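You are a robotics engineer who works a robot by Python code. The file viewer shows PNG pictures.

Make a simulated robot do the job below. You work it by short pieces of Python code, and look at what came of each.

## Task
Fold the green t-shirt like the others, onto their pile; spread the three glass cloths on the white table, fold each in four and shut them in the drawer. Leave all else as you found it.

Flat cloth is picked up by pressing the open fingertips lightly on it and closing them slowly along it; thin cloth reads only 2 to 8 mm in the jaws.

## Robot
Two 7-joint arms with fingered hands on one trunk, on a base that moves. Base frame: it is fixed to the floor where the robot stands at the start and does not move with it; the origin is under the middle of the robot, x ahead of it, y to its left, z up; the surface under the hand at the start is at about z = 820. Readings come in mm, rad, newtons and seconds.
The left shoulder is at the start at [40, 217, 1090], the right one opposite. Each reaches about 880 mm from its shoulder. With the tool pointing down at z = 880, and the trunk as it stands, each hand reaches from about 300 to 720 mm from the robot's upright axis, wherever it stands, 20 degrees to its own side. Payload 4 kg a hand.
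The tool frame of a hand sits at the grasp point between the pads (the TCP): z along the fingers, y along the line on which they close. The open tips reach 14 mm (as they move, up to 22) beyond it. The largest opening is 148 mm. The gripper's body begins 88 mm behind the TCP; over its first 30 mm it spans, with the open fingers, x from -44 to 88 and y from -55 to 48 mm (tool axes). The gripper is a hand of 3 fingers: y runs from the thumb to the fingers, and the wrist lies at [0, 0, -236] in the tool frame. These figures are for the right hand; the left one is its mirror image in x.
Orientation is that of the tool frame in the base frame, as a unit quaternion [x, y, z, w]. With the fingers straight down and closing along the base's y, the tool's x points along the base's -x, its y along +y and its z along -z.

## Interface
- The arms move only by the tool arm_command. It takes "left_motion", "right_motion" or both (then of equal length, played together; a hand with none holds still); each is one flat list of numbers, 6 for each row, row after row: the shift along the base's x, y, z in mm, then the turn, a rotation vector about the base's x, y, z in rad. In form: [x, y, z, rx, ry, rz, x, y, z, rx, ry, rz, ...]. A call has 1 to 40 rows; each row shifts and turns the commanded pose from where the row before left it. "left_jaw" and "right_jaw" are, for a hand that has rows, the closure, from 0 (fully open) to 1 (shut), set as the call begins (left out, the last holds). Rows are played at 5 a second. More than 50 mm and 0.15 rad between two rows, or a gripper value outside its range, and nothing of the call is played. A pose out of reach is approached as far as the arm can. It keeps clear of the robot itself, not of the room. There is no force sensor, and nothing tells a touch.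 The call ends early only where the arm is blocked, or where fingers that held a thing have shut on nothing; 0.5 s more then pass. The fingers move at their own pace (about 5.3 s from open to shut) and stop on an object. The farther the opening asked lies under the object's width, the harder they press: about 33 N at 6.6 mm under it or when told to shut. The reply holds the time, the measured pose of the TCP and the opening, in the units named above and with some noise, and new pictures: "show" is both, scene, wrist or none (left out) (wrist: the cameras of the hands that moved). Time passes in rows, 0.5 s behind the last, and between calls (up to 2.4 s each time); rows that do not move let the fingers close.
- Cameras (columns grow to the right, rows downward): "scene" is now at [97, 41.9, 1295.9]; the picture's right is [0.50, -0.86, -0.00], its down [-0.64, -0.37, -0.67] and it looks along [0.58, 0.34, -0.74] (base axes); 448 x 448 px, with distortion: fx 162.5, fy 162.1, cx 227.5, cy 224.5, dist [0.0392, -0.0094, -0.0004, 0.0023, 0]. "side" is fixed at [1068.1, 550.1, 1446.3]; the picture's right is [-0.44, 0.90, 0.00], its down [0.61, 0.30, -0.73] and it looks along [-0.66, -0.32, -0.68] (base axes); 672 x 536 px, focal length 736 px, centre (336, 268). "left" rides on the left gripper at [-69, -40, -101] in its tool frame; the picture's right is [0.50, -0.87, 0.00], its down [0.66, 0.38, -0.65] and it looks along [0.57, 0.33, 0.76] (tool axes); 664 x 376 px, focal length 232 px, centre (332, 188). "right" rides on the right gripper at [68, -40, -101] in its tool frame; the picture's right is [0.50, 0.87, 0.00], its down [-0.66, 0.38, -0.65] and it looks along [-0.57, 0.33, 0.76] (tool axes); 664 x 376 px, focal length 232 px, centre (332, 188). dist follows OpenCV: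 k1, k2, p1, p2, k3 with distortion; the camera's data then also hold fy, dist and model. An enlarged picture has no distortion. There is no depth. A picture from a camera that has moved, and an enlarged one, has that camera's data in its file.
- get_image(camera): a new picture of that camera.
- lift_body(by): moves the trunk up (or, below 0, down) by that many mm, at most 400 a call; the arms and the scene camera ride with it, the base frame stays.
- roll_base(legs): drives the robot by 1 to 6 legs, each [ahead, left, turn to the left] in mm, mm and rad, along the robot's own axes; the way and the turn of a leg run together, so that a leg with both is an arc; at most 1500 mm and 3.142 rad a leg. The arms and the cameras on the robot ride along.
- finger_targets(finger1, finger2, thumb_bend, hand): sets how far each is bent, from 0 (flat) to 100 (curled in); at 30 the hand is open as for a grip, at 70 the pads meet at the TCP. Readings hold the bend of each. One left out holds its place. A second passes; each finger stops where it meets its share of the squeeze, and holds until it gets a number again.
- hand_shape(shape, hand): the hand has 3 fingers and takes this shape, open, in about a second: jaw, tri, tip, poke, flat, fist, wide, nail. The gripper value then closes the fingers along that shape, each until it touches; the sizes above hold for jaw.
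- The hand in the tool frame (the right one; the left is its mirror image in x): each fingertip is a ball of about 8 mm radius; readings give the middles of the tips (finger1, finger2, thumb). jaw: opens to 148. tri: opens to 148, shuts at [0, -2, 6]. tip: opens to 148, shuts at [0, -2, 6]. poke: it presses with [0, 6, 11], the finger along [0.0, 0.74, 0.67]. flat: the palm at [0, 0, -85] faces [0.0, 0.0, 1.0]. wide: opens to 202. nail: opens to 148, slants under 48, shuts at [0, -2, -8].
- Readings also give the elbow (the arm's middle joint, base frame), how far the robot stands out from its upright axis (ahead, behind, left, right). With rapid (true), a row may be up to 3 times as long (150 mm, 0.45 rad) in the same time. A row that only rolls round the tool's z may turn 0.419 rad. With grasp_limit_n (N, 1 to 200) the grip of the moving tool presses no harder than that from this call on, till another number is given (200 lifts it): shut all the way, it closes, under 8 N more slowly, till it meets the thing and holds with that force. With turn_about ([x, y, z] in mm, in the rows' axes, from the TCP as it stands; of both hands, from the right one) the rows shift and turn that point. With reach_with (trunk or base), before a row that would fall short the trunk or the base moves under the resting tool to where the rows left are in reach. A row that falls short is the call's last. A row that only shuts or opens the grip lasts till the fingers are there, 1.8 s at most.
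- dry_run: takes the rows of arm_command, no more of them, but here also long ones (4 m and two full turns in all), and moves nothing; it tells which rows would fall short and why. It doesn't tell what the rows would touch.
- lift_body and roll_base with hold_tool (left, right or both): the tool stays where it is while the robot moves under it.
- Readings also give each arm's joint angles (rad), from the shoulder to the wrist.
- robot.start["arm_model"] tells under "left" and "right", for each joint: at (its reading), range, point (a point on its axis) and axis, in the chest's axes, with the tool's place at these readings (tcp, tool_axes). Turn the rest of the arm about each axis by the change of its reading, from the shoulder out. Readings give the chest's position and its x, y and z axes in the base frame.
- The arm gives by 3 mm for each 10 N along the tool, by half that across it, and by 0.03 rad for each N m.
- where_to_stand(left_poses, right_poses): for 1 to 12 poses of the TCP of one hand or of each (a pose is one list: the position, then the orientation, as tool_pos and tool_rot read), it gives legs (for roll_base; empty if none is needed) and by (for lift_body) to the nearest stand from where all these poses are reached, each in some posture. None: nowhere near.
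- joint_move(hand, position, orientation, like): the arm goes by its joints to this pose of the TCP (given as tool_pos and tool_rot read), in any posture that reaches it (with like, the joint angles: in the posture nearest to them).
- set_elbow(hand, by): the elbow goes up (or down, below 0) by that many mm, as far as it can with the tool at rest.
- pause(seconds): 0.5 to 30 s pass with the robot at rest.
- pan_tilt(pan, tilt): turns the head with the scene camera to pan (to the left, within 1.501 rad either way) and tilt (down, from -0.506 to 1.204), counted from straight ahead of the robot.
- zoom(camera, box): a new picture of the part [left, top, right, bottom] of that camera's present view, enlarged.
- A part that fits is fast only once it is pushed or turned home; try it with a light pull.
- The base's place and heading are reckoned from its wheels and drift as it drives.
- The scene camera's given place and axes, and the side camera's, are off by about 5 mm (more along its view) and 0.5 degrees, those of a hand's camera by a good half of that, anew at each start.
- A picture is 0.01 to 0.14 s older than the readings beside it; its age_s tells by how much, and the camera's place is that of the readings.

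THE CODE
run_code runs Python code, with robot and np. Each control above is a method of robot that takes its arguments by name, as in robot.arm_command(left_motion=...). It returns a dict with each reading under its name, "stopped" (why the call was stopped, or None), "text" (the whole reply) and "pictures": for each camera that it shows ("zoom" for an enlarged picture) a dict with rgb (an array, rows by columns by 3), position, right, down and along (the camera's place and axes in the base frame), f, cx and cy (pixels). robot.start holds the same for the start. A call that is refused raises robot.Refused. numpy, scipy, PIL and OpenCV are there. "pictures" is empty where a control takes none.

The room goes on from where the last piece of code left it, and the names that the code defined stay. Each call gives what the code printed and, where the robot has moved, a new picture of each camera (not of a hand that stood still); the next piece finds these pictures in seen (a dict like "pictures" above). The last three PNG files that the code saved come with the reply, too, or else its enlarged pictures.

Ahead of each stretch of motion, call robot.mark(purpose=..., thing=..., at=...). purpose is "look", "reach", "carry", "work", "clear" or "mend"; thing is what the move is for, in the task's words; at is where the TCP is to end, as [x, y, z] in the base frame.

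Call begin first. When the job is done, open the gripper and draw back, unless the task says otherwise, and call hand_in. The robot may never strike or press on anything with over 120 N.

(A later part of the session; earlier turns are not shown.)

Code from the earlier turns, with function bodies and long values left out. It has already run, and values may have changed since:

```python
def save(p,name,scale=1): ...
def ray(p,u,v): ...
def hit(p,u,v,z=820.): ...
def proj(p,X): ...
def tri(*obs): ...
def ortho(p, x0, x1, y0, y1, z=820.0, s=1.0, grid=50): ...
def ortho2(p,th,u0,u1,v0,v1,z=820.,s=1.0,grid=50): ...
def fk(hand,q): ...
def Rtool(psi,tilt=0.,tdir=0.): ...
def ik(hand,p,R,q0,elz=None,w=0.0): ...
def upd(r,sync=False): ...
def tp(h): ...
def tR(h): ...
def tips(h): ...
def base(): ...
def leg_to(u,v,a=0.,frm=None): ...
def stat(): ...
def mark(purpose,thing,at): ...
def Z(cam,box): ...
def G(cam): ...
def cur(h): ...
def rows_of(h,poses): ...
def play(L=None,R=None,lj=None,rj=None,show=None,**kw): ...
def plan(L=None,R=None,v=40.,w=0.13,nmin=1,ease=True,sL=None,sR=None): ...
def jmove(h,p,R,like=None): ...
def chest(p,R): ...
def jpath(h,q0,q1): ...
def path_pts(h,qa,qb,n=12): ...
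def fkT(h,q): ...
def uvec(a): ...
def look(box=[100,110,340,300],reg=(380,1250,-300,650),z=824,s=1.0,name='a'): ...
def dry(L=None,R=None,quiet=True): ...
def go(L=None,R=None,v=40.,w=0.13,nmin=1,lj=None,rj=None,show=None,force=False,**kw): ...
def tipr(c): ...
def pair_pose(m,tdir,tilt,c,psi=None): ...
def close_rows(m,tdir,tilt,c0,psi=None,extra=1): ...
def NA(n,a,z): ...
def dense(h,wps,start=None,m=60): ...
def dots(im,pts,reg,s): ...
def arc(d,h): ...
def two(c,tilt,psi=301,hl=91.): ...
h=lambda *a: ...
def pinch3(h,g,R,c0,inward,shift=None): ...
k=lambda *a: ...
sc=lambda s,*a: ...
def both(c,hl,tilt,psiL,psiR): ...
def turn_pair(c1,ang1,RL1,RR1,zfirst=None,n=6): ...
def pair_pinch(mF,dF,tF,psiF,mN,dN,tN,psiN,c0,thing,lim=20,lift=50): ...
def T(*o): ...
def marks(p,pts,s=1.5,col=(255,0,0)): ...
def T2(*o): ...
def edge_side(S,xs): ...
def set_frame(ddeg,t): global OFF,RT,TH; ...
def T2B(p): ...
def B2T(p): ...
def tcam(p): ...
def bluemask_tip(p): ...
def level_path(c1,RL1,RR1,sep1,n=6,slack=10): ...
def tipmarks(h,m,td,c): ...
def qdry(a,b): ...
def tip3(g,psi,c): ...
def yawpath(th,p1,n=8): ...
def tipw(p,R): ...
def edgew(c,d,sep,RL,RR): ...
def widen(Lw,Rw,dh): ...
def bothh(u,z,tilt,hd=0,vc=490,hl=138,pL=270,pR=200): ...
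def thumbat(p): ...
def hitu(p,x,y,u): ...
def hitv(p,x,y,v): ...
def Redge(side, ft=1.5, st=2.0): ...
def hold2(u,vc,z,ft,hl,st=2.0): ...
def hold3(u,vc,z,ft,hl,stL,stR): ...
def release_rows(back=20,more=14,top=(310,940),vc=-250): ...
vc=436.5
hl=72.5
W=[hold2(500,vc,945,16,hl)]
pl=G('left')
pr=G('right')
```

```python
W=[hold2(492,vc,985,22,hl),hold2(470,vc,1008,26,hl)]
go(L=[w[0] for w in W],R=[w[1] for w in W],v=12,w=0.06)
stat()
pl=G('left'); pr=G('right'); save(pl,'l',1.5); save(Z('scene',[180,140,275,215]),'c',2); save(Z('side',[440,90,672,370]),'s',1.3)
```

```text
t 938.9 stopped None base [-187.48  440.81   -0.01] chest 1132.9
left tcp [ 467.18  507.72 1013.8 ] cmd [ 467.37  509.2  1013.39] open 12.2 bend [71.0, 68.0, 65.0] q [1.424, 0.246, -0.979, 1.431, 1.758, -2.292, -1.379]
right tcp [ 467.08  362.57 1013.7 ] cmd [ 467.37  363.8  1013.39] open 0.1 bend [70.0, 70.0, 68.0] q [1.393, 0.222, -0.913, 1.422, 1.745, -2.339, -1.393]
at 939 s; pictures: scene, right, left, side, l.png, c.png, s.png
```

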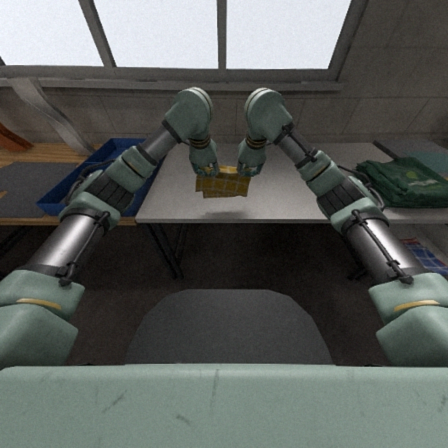

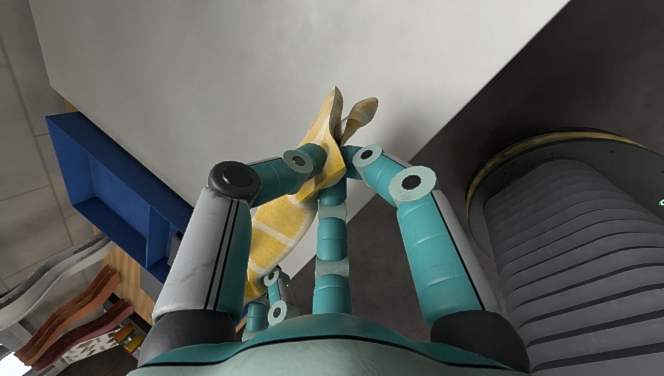

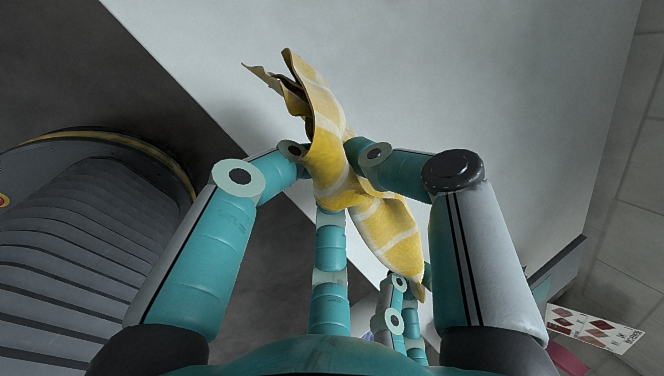

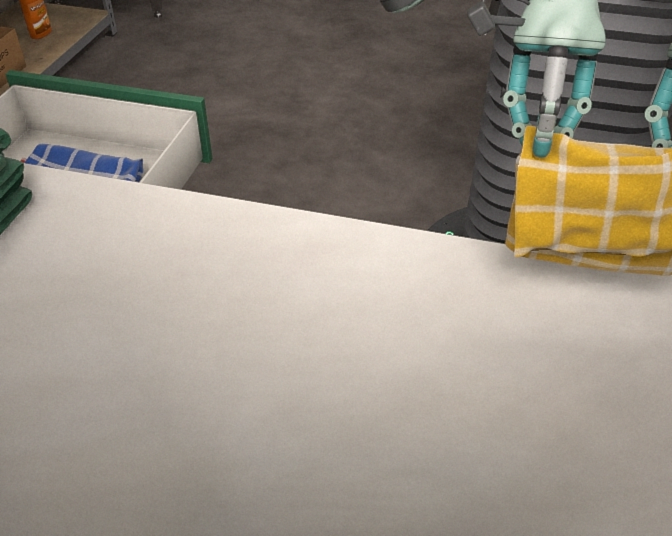

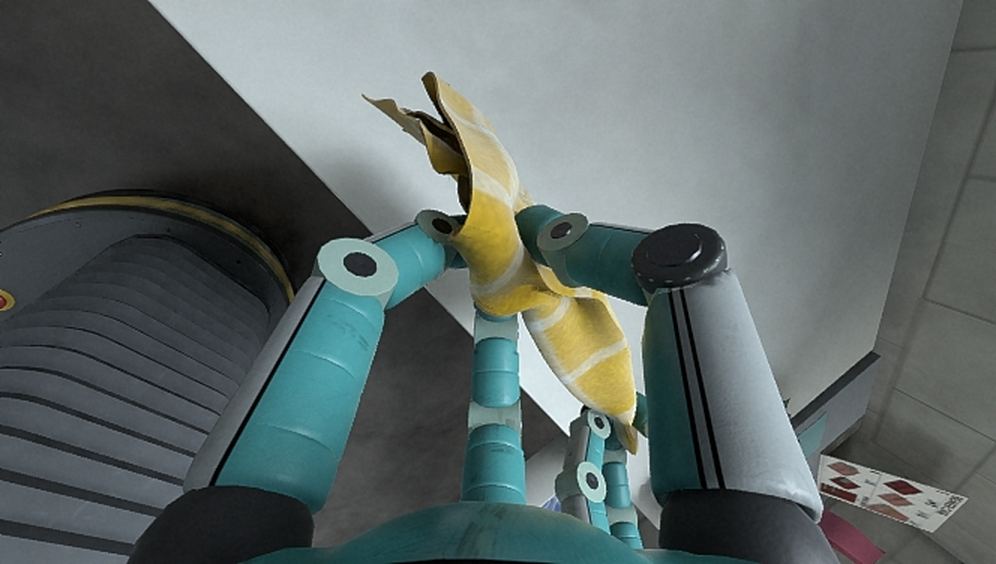

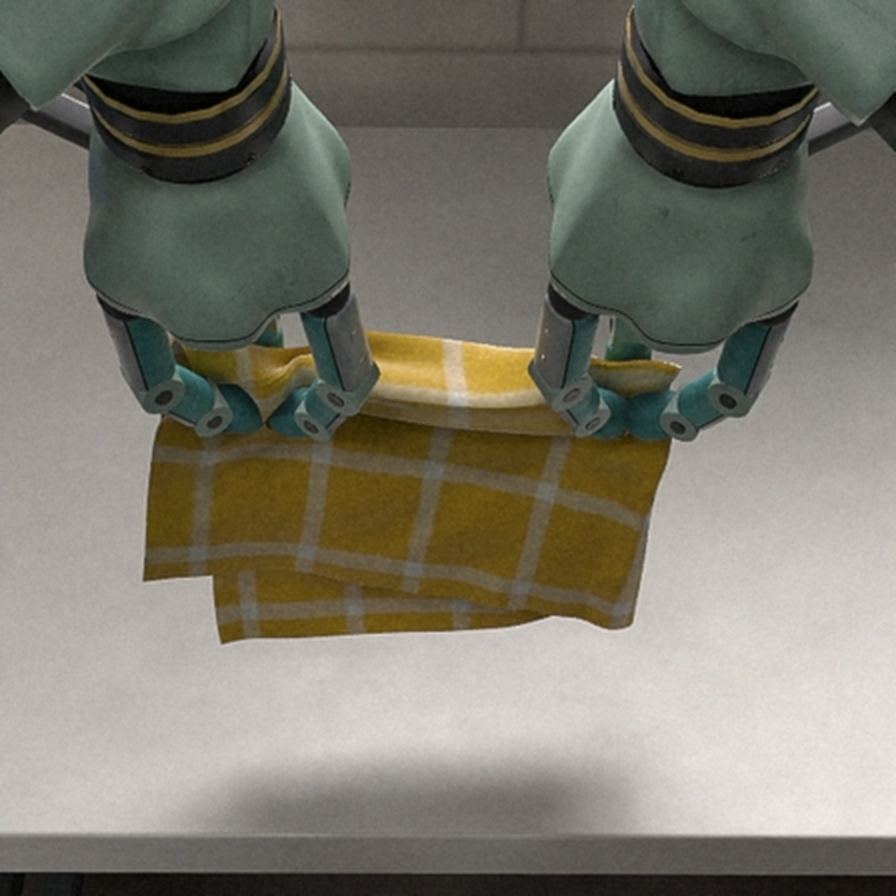

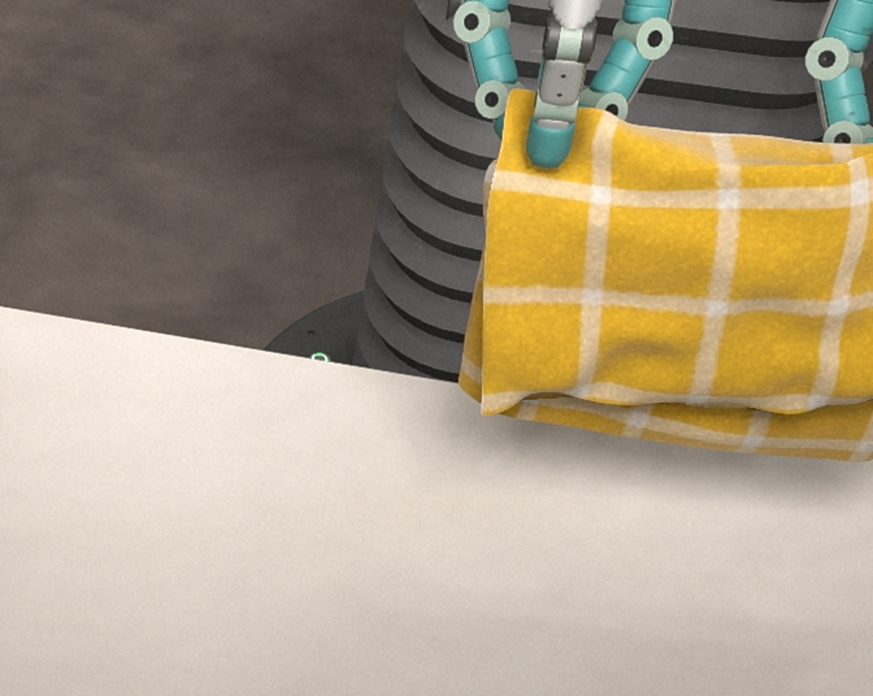

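```python
mark('carry','yellow glass cloth',[467,-12,1013])
upd(robot.roll_base(legs=[leg_to(-188,-80,0)]),True); stat()
z1=Z('side',[40,50,260,230]); z2=Z('scene',[180,150,270,210]); save(z1,'z1',1.3); save(z2,'z2',1.8)
pc=Z('scene',[235,205,375,325]); pr=G('right'); pl=G('left')
ims=[ortho(p,100,480,-580,-160,z=695,s=1.5) for p in (pc,pr,pl)]
save(np.concatenate(ims,1),'o')
```

```text
t 942.1 stopped None base [-182.99  -76.61    0.  ] chest 1132.9
left tcp [ 463.13    2.11 1013.4 ] cmd [ 463.13    2.11 1013.4 ] open 12.2 bend [71.0, 68.0, 65.0] q [1.424, 0.246, -0.979, 1.431, 1.759, -2.292, -1.379]
right tcp [ 464.75 -143.13 1014.  ] cmd [ 464.75 -143.13 1014.  ] open 0.1 bend [70.0, 70.0, 68.0] q [1.393, 0.222, -0.913, 1.422, 1.745, -2.34, -1.393]
at 942 s; pictures: scene, right, left, side, z1.png, z2.png, o.png
```

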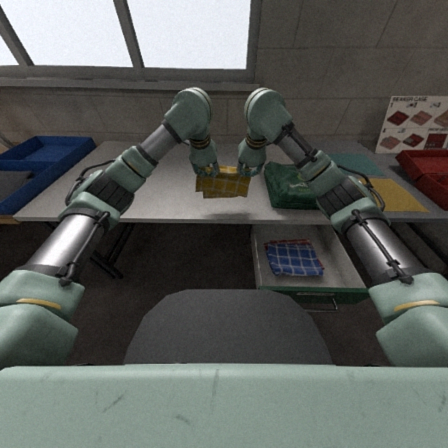

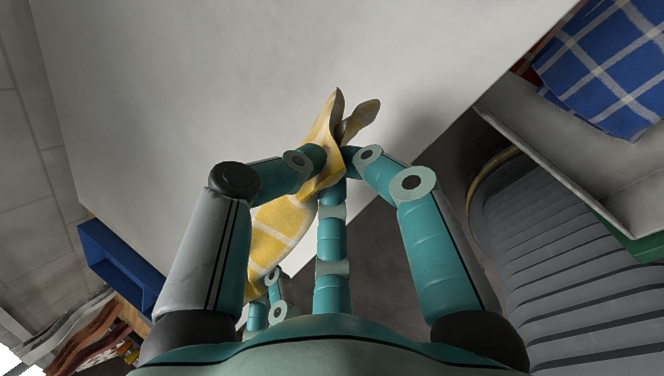

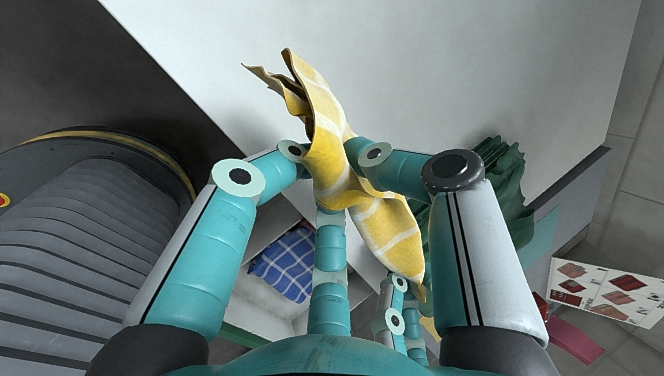

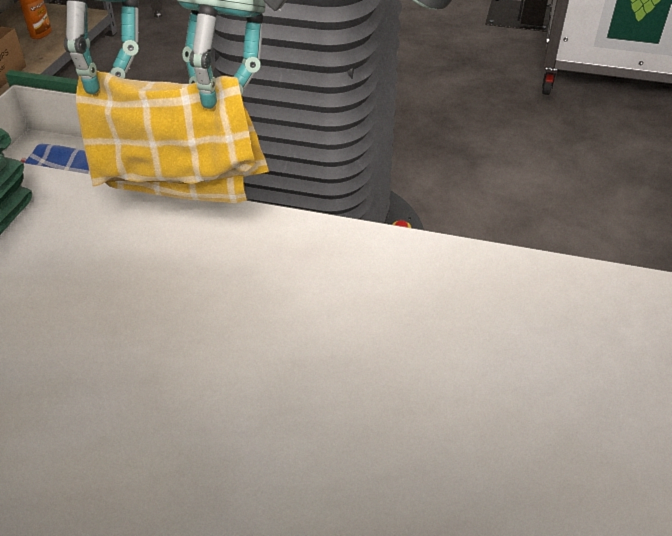

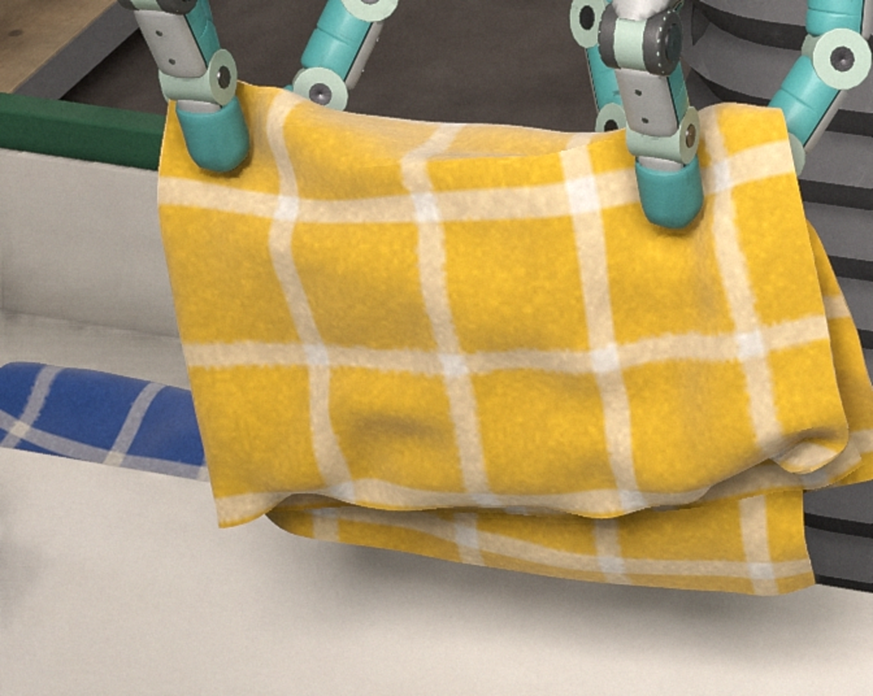

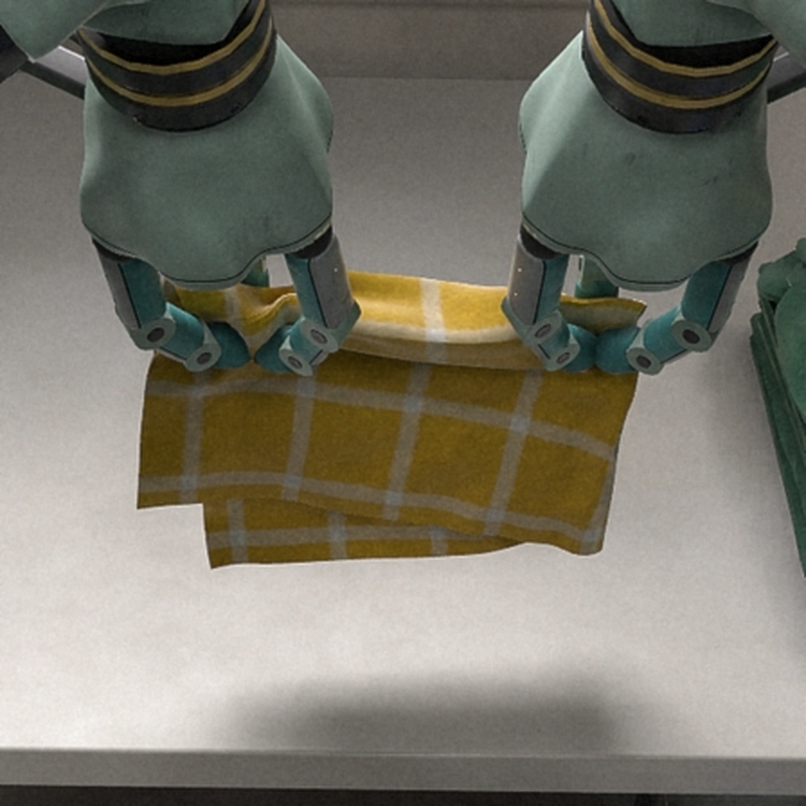

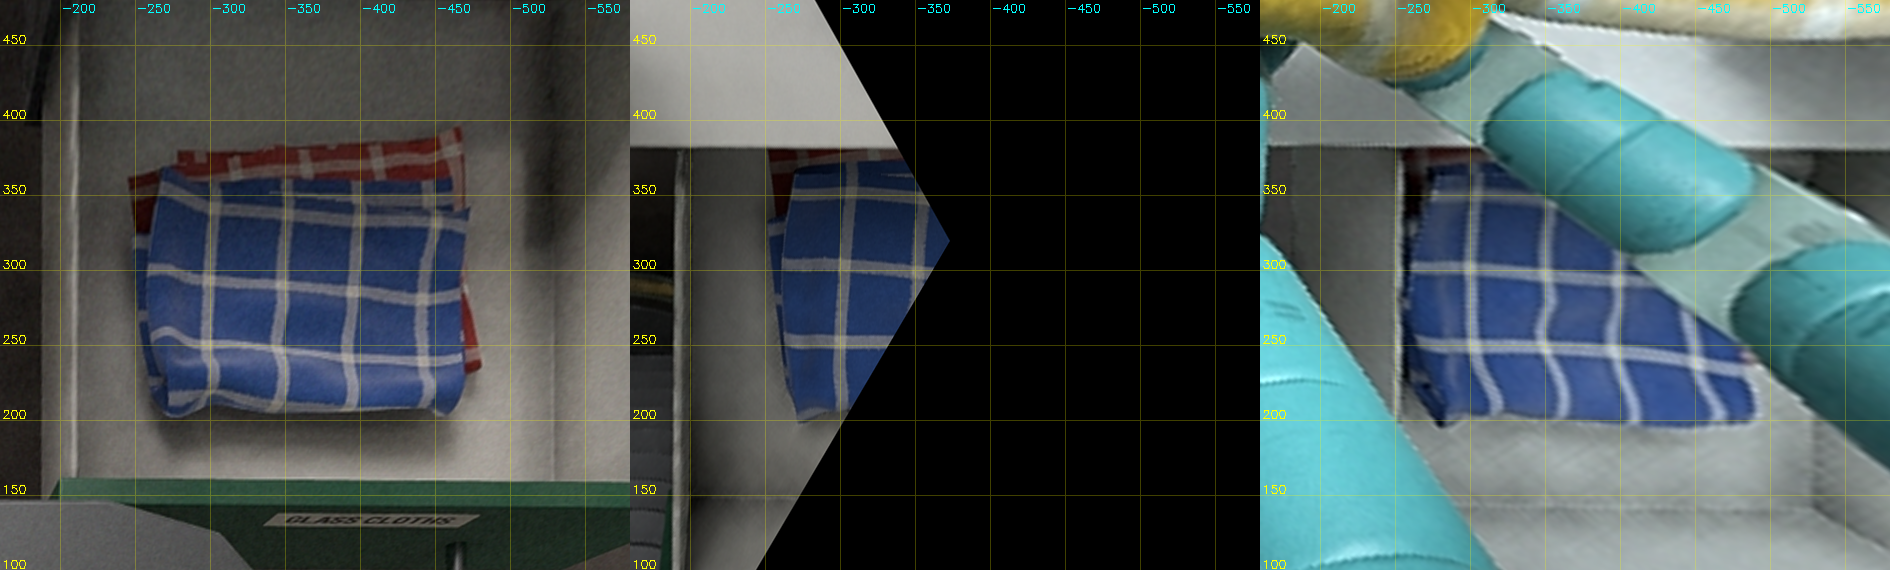

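```python
z3=Z('side',[60,50,290,230]); save(z3,'z3',1.3)
print('inner LL',T2((z1,1.3,814,584),(z2,1.8,212,568)))
print('under right',T2((z1,1.3,272,515),(z2,1.8,601,552)))
for xy in [(220,526),(400,500),(800,470)]:
    o,d=ray(z1,xy[0]/1.3,xy[1]/1.3); print(xy,[ (o+d*(u-o[0])/d[0]).round(0) for u in (470,490)])
for xy in [(138,508),(601,552),(212,568)]:
    o,d=ray(z2,xy[0]/1.8,xy[1]/1.8); print(xy,[ (o+d*(u-o[0])/d[0]).round(0) for u in (450,470)])
zs=Z('side',[0,110,160,200]); save(zs,'zs',1.3); save(pc,'c',2)
```

```text
inner LL (array([471.9,  31.2, 877.1]), [0.4, 0.4])
under right (array([ 483.5, -157.5,  878. ]), [0.6, 0.6])
(220, 526) [array([ 470., -188.,  858.]), array([ 490., -173.,  875.])]
(400, 500) [array([ 470., -116.,  882.]), array([ 490., -103.,  899.])]
(800, 470) [array([470.,  29., 921.]), array([490.,  38., 936.])]
(138, 508) [array([450.,  57., 930.]), array([470.,  62., 914.])]
(601, 552) [array([ 450., -153.,  906.]), array([ 470., -156.,  889.])]
(212, 568) [array([450.,  27., 895.]), array([470.,  31., 879.])]
at 942 s; pictures: z3.png, zs.png, c.png
```

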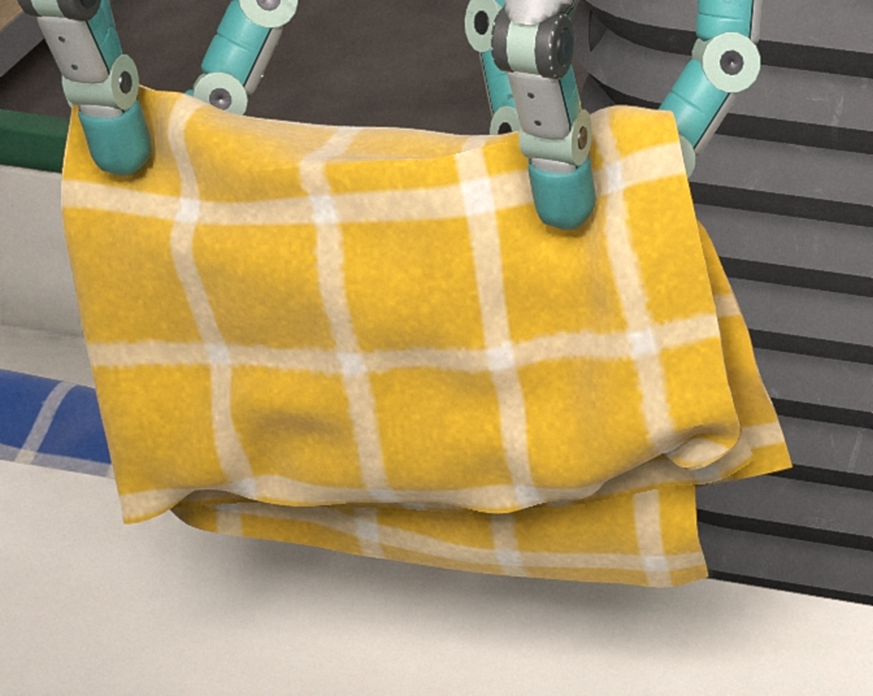

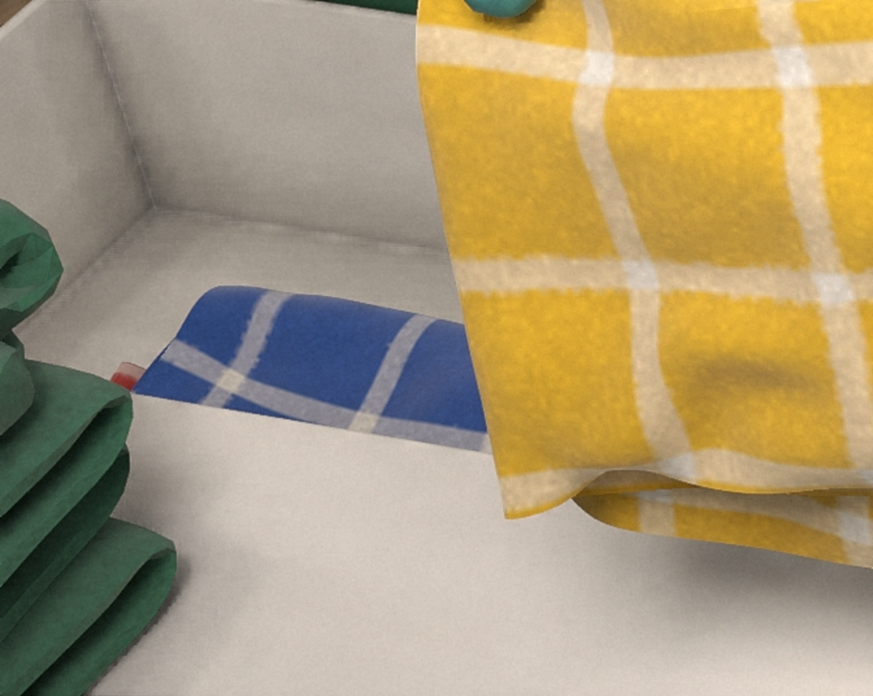

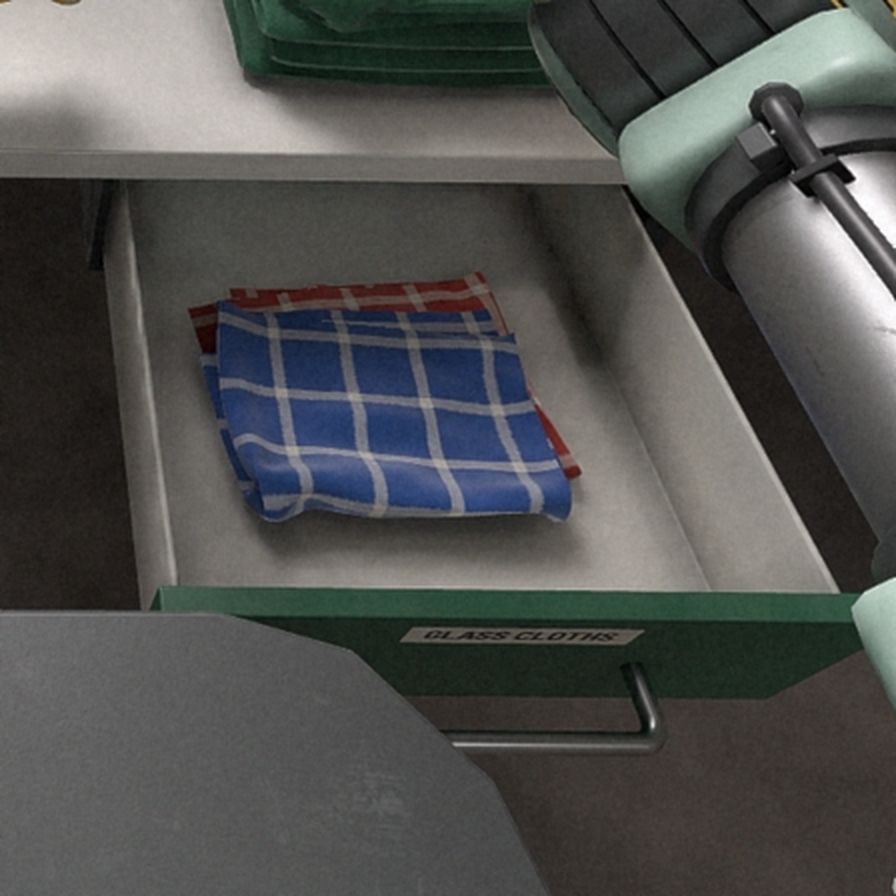

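```python
vcd=-378; hl=72.6
mark('carry','yellow glass cloth',[248,vcd+hl,744])
W1=[hold3(385,-200,1008,28,hl,4,2),hold3(348,-345,990,32,hl,6,0),hold3(354,vcd,920,34,hl,6,0),hold3(360,vcd,846,35,hl,6,0)]
W2=[hold3(358,vcd,818,35,hl,6,0),hold3(335,vcd,793,33,hl,6,0),hold3(300,vcd,765,27,hl,6,0),hold3(272,vcd,748,21,hl,6,0),hold3(250,vcd,738,13,hl,6,0)]
a,b=plan([w[0] for w in W1+W2],[w[1] for w in W1+W2],v=40); print(dry(a,b))
go(L=[w[0] for w in W1],R=[w[1] for w in W1],v=22,w=0.08)
stat()
pc=Z('scene',[235,175,375,325]); save(pc,'c',2)
pl=G('left'); pr=G('right'); save(pl,'l',1.5); save(pr,'r',1.5)
```

```text
True
t 948.2 stopped None base [-182.89  -76.63    0.  ] chest 1132.6
left tcp [ 356.68 -306.9   850.9 ] cmd [ 356.56 -304.81  850.88] open 12.2 bend [71.0, 68.0, 65.0] q [1.216, -0.339, -1.414, 1.211, 1.145, -1.861, -1.087]
right tcp [ 357.17 -452.15  850.3 ] cmd [ 356.56 -450.6   850.91] open 0.1 bend [70.0, 70.0, 68.0] q [0.485, 0.892, -0.319, 1.998, 1.33, -1.812, -2.047]
at 948 s; pictures: scene, right, left, side, c.png, l.png, r.png
```

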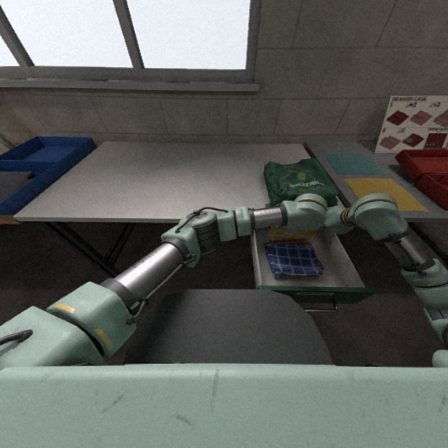

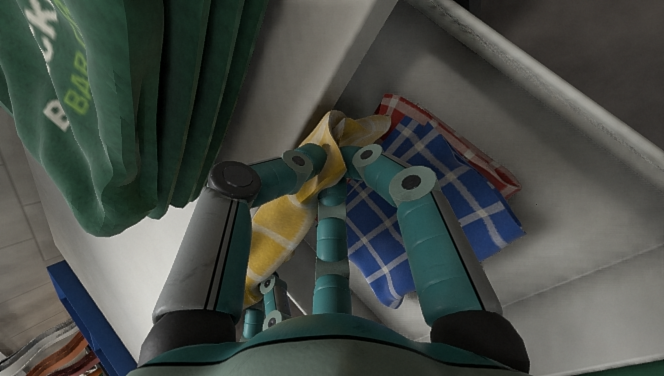

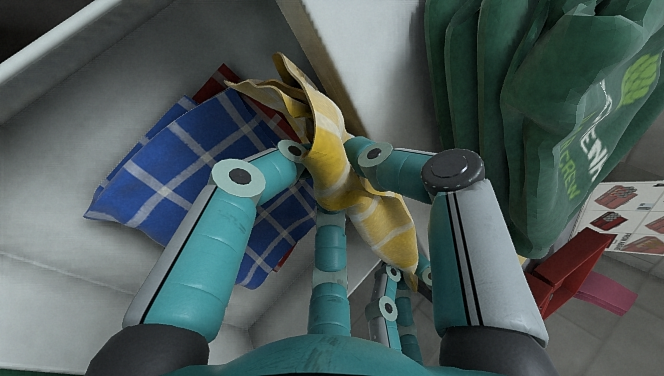

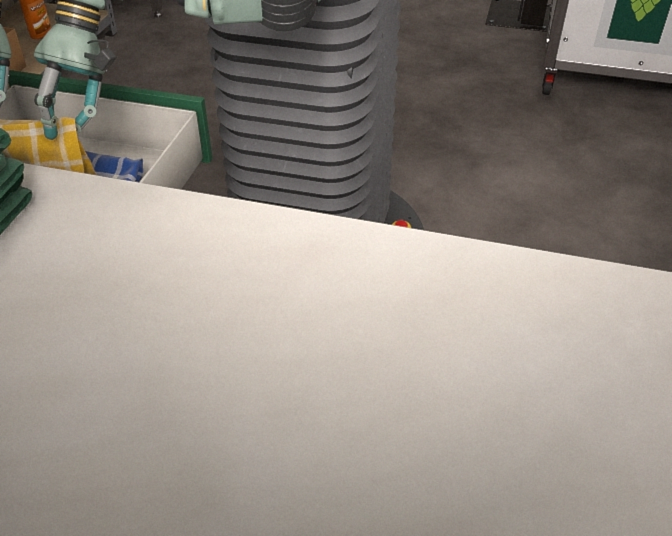

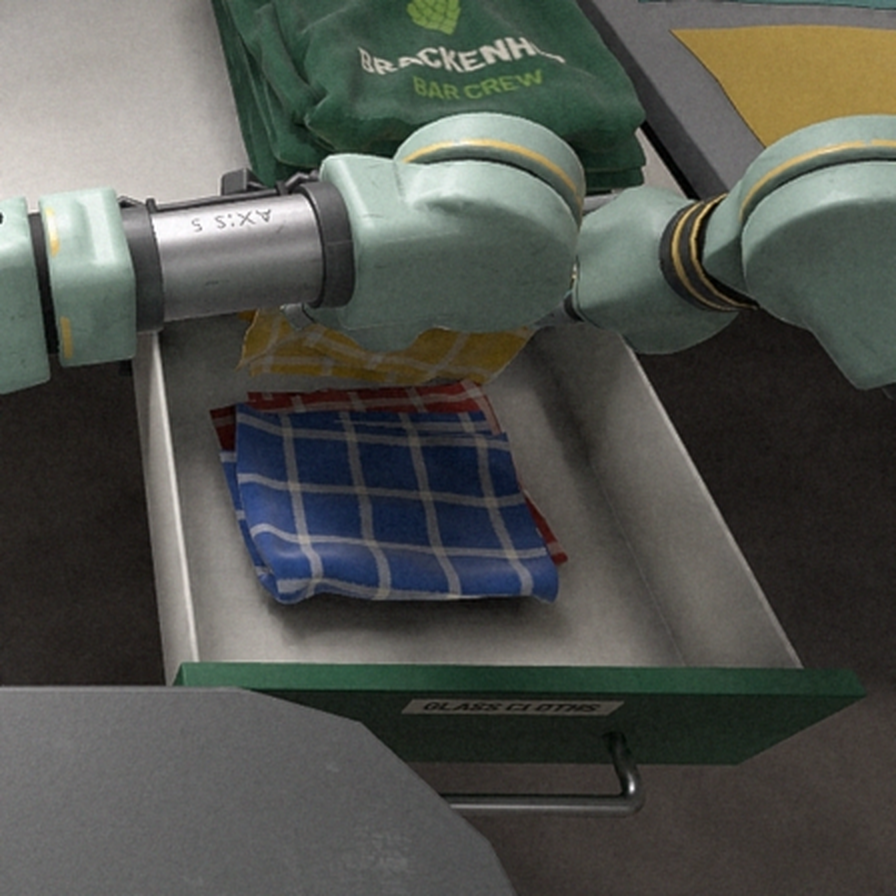

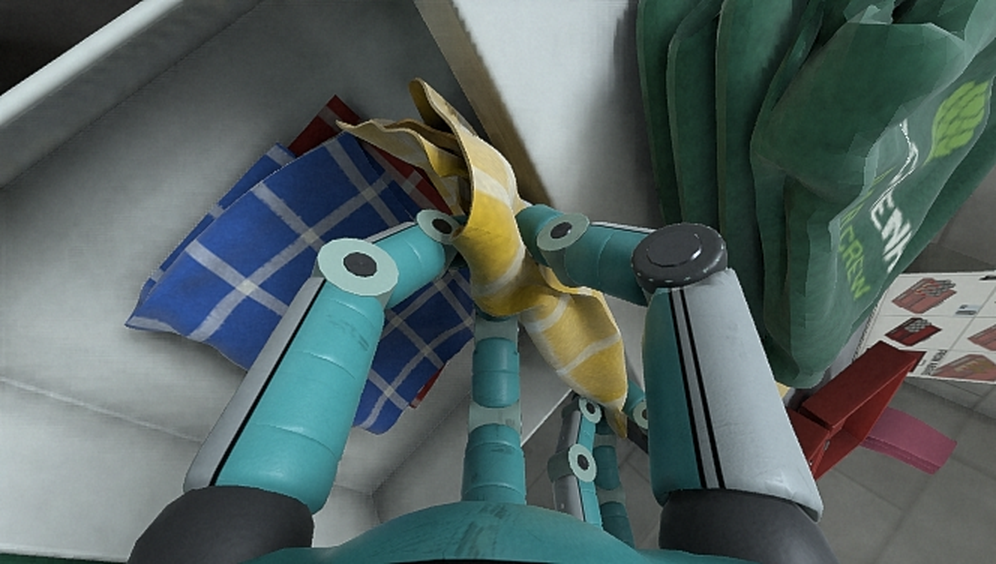

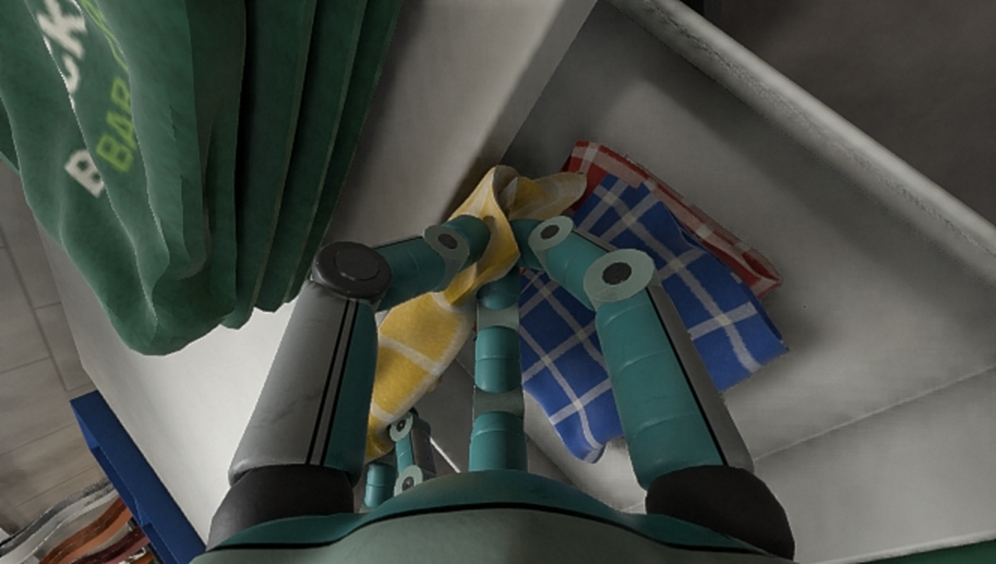

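```python
print(T2((pc,2,240,368),(pl,1.5,338,123)))
print(T2((pc,2,484,384),(pr,1.5,585,178)))
zc=Z('scene',[262,215,330,260]); save(zc,'c',2); zl=Z('left',[200,30,360,170]); save(zl,'l',1.8)
```

```text
(array([ 356.8, -255. ,  757.9]), [2.1, 2.1])
(array([ 378.1, -462.6,  708.6]), [0.1, 0.1])
at 948 s; pictures: c.png, l.png
```

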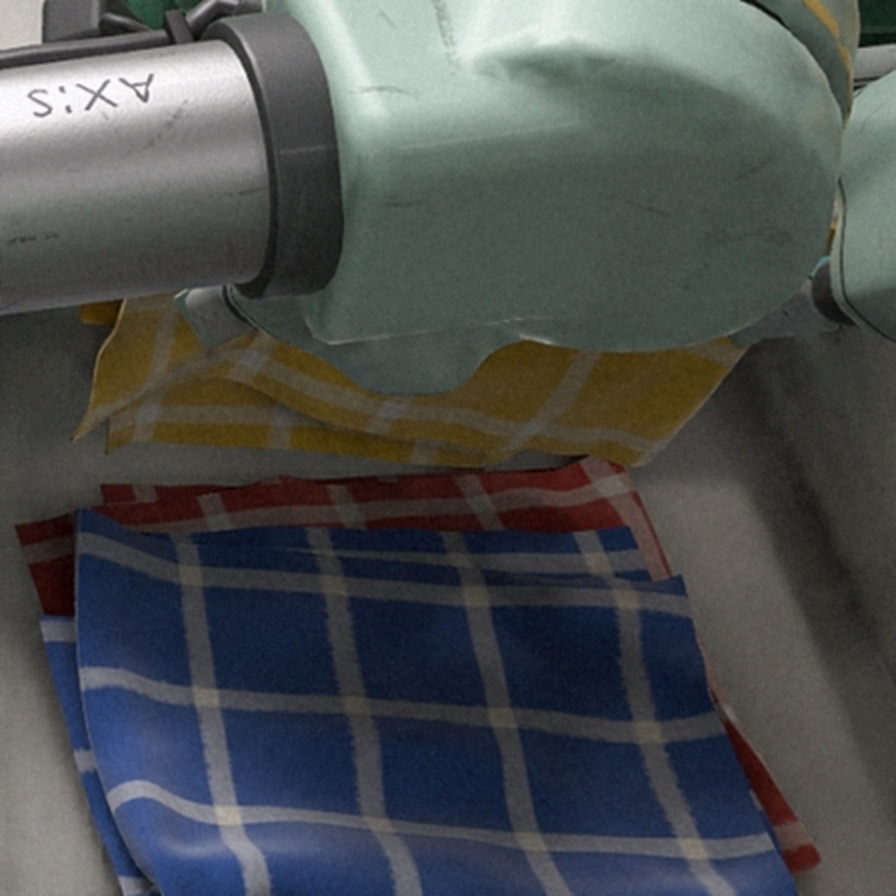

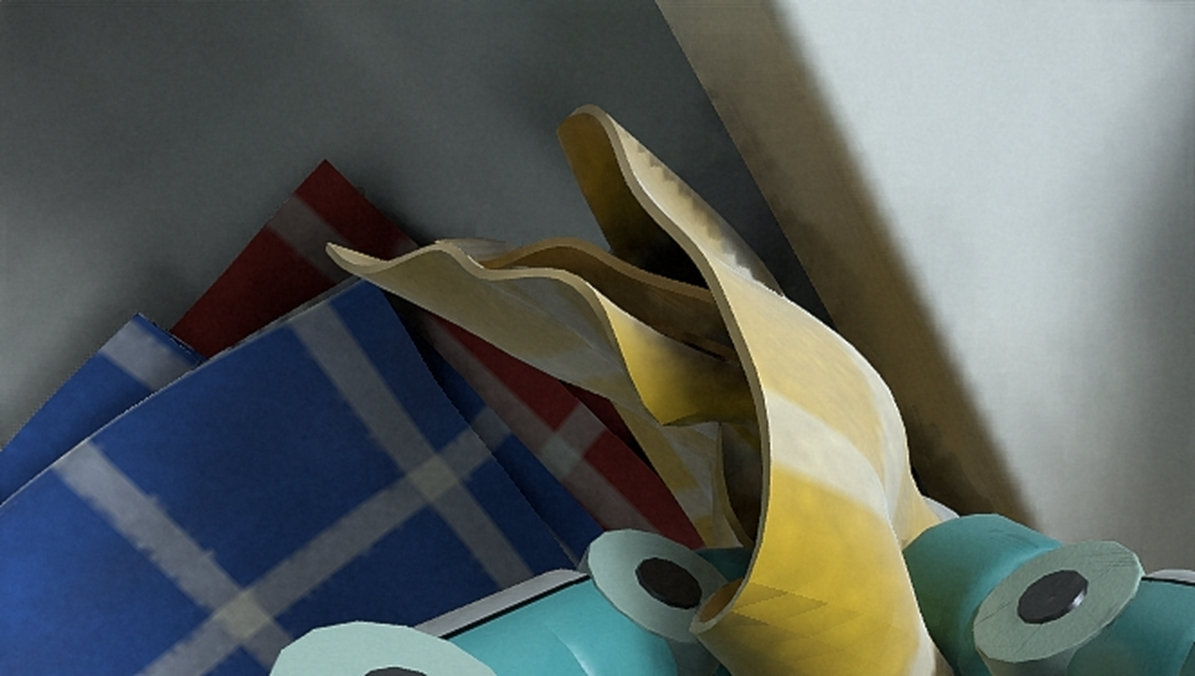

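```python
W2=[hold3(359,vcd,815,35,hl,6,0),hold3(349,vcd,795,35,hl,6,0),hold3(320,vcd,779,32,hl,6,0),hold3(292,vcd,762,27,hl,6,0)]
go(L=[w[0] for w in W2],R=[w[1] for w in W2],v=10,w=0.06)
stat()
pc=Z('scene',[235,195,375,325]); save(pc,'c',2)
pl=G('left'); pr=G('right'); save(pl,'l',1.5); save(pr,'r',1.5)
```

```text
t 951.3 stopped None base [-182.89  -76.63    0.  ] chest 1132.6
left tcp [ 289.7  -307.04  767.4 ] cmd [ 289.28 -304.8   767.31] open 12.2 bend [71.0, 68.0, 65.0] q [1.058, -0.328, -1.484, 1.269, 1.15, -1.862, -1.016]
right tcp [ 289.82 -452.13  766.4 ] cmd [ 289.28 -450.6   767.35] open 0.1 bend [70.0, 70.0, 68.0] q [0.243, 0.923, -0.298, 2.049, 1.278, -1.733, -2.051]
at 951 s; pictures: scene, right, left, side, c.png, l.png, r.png
```

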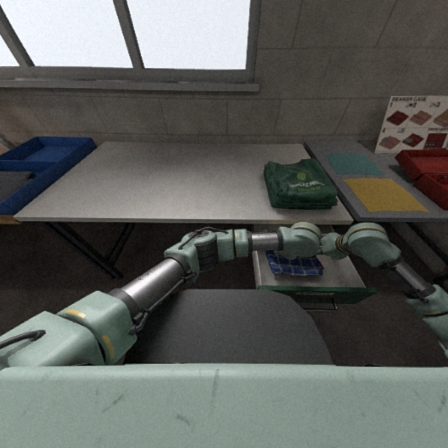

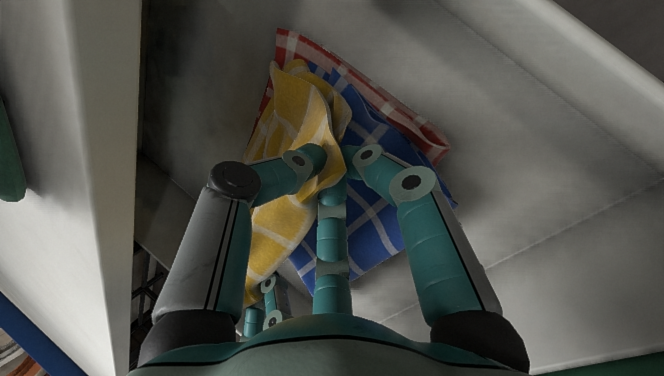

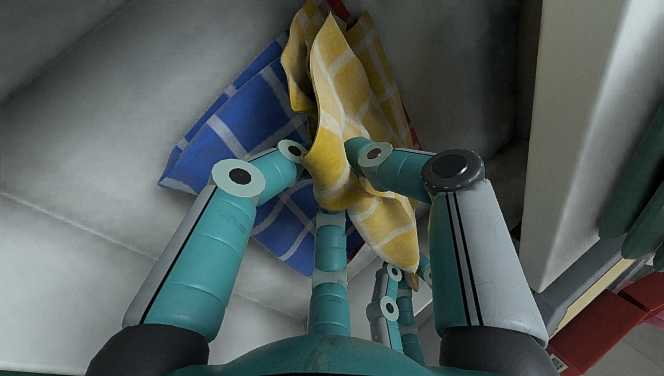

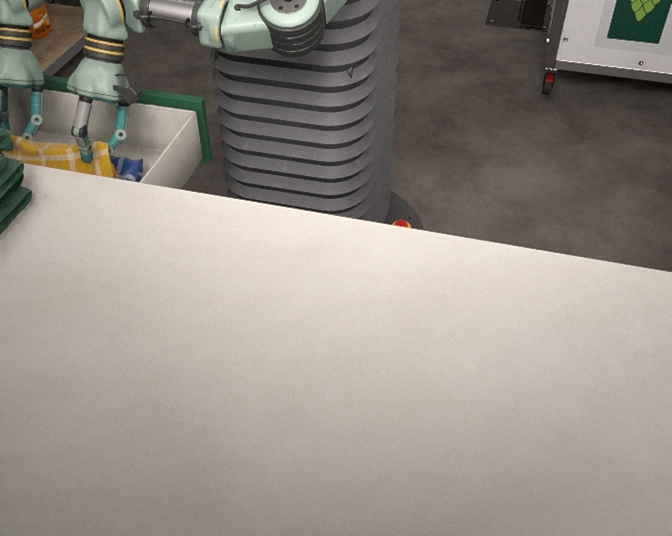

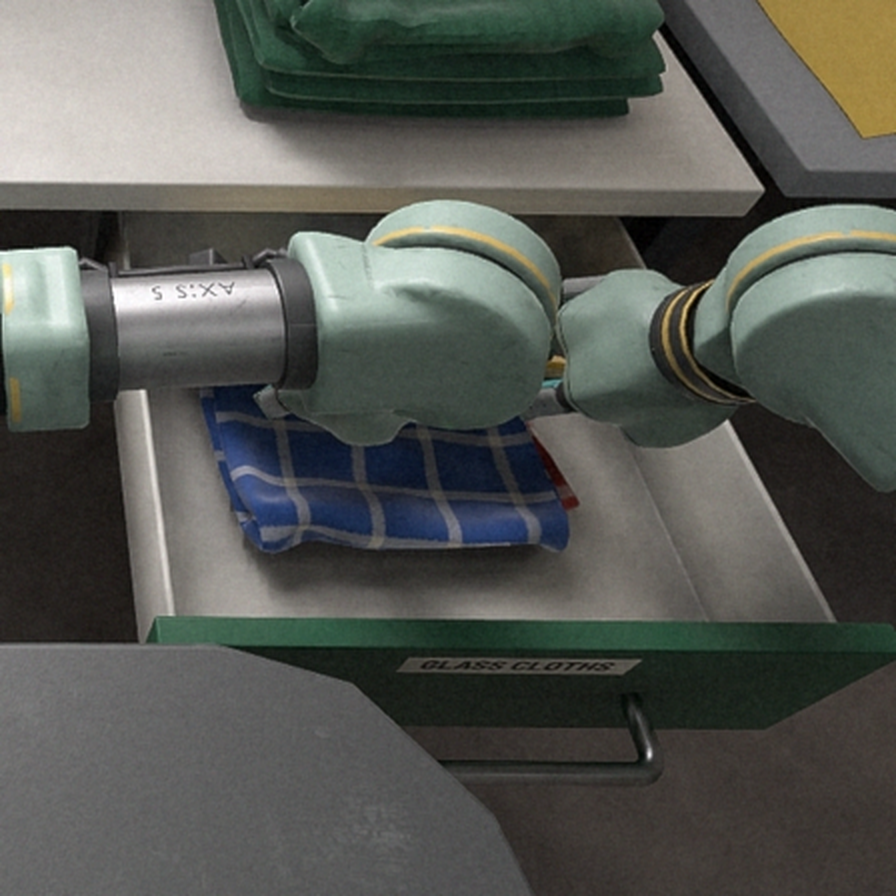

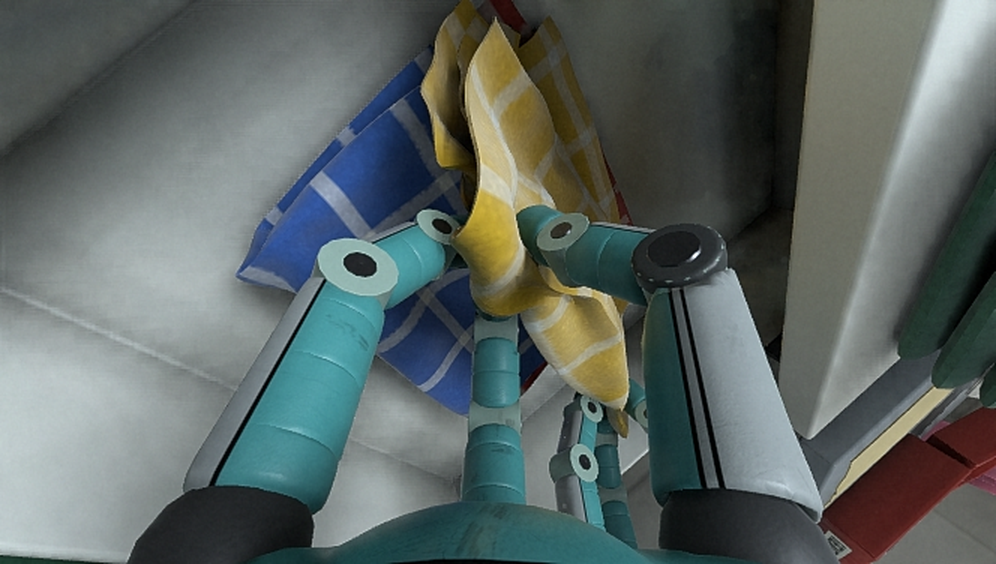

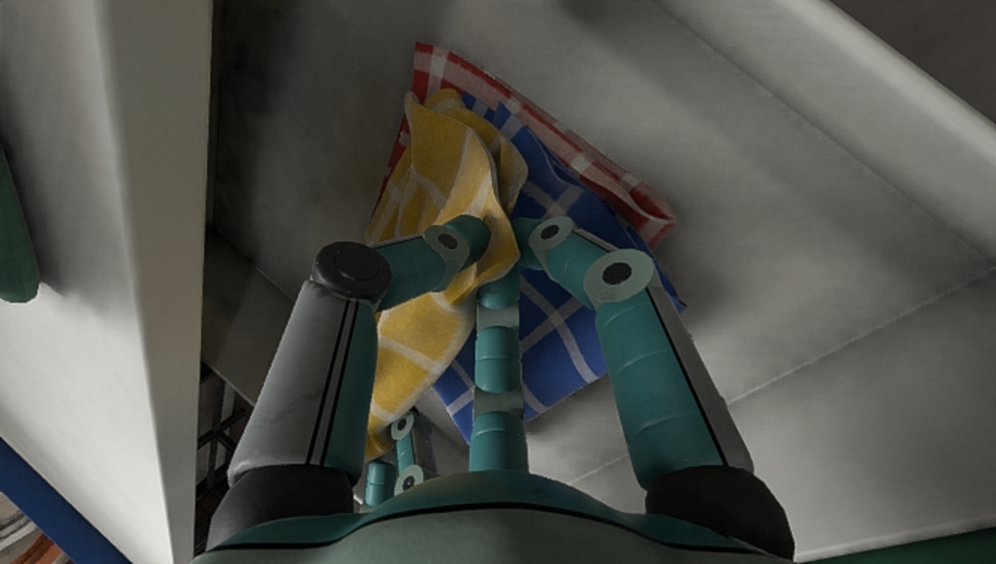

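```python
W2=[hold3(268,vcd,747,21,hl,6,0),hold3(249,vcd,735,13,hl,6,0)]
go(L=[w[0] for w in W2],R=[w[1] for w in W2],v=10,w=0.06)
stat()
pc=Z('scene',[235,205,375,325]); save(pc,'c',2)
pl=G('left'); pr=G('right'); save(pl,'l',1.5); save(pr,'r',1.5)
```

```text
t 953.4 stopped None base [-182.89  -76.63    0.  ] chest 1132.6
left tcp [ 247.67 -307.28  740.7 ] cmd [ 247.65 -304.78  740.81] open 12.3 bend [71.0, 68.0, 65.0] q [1.014, -0.335, -1.424, 1.216, 1.339, -1.876, -1.075]
right tcp [ 247.72 -452.15  740.7 ] cmd [ 247.65 -450.6   740.85] open 0.1 bend [70.0, 69.0, 68.0] q [0.321, 0.97, -0.429, 2.0, 1.513, -1.904, -1.936]
at 953 s; pictures: scene, right, left, side, c.png, l.png, r.png
```

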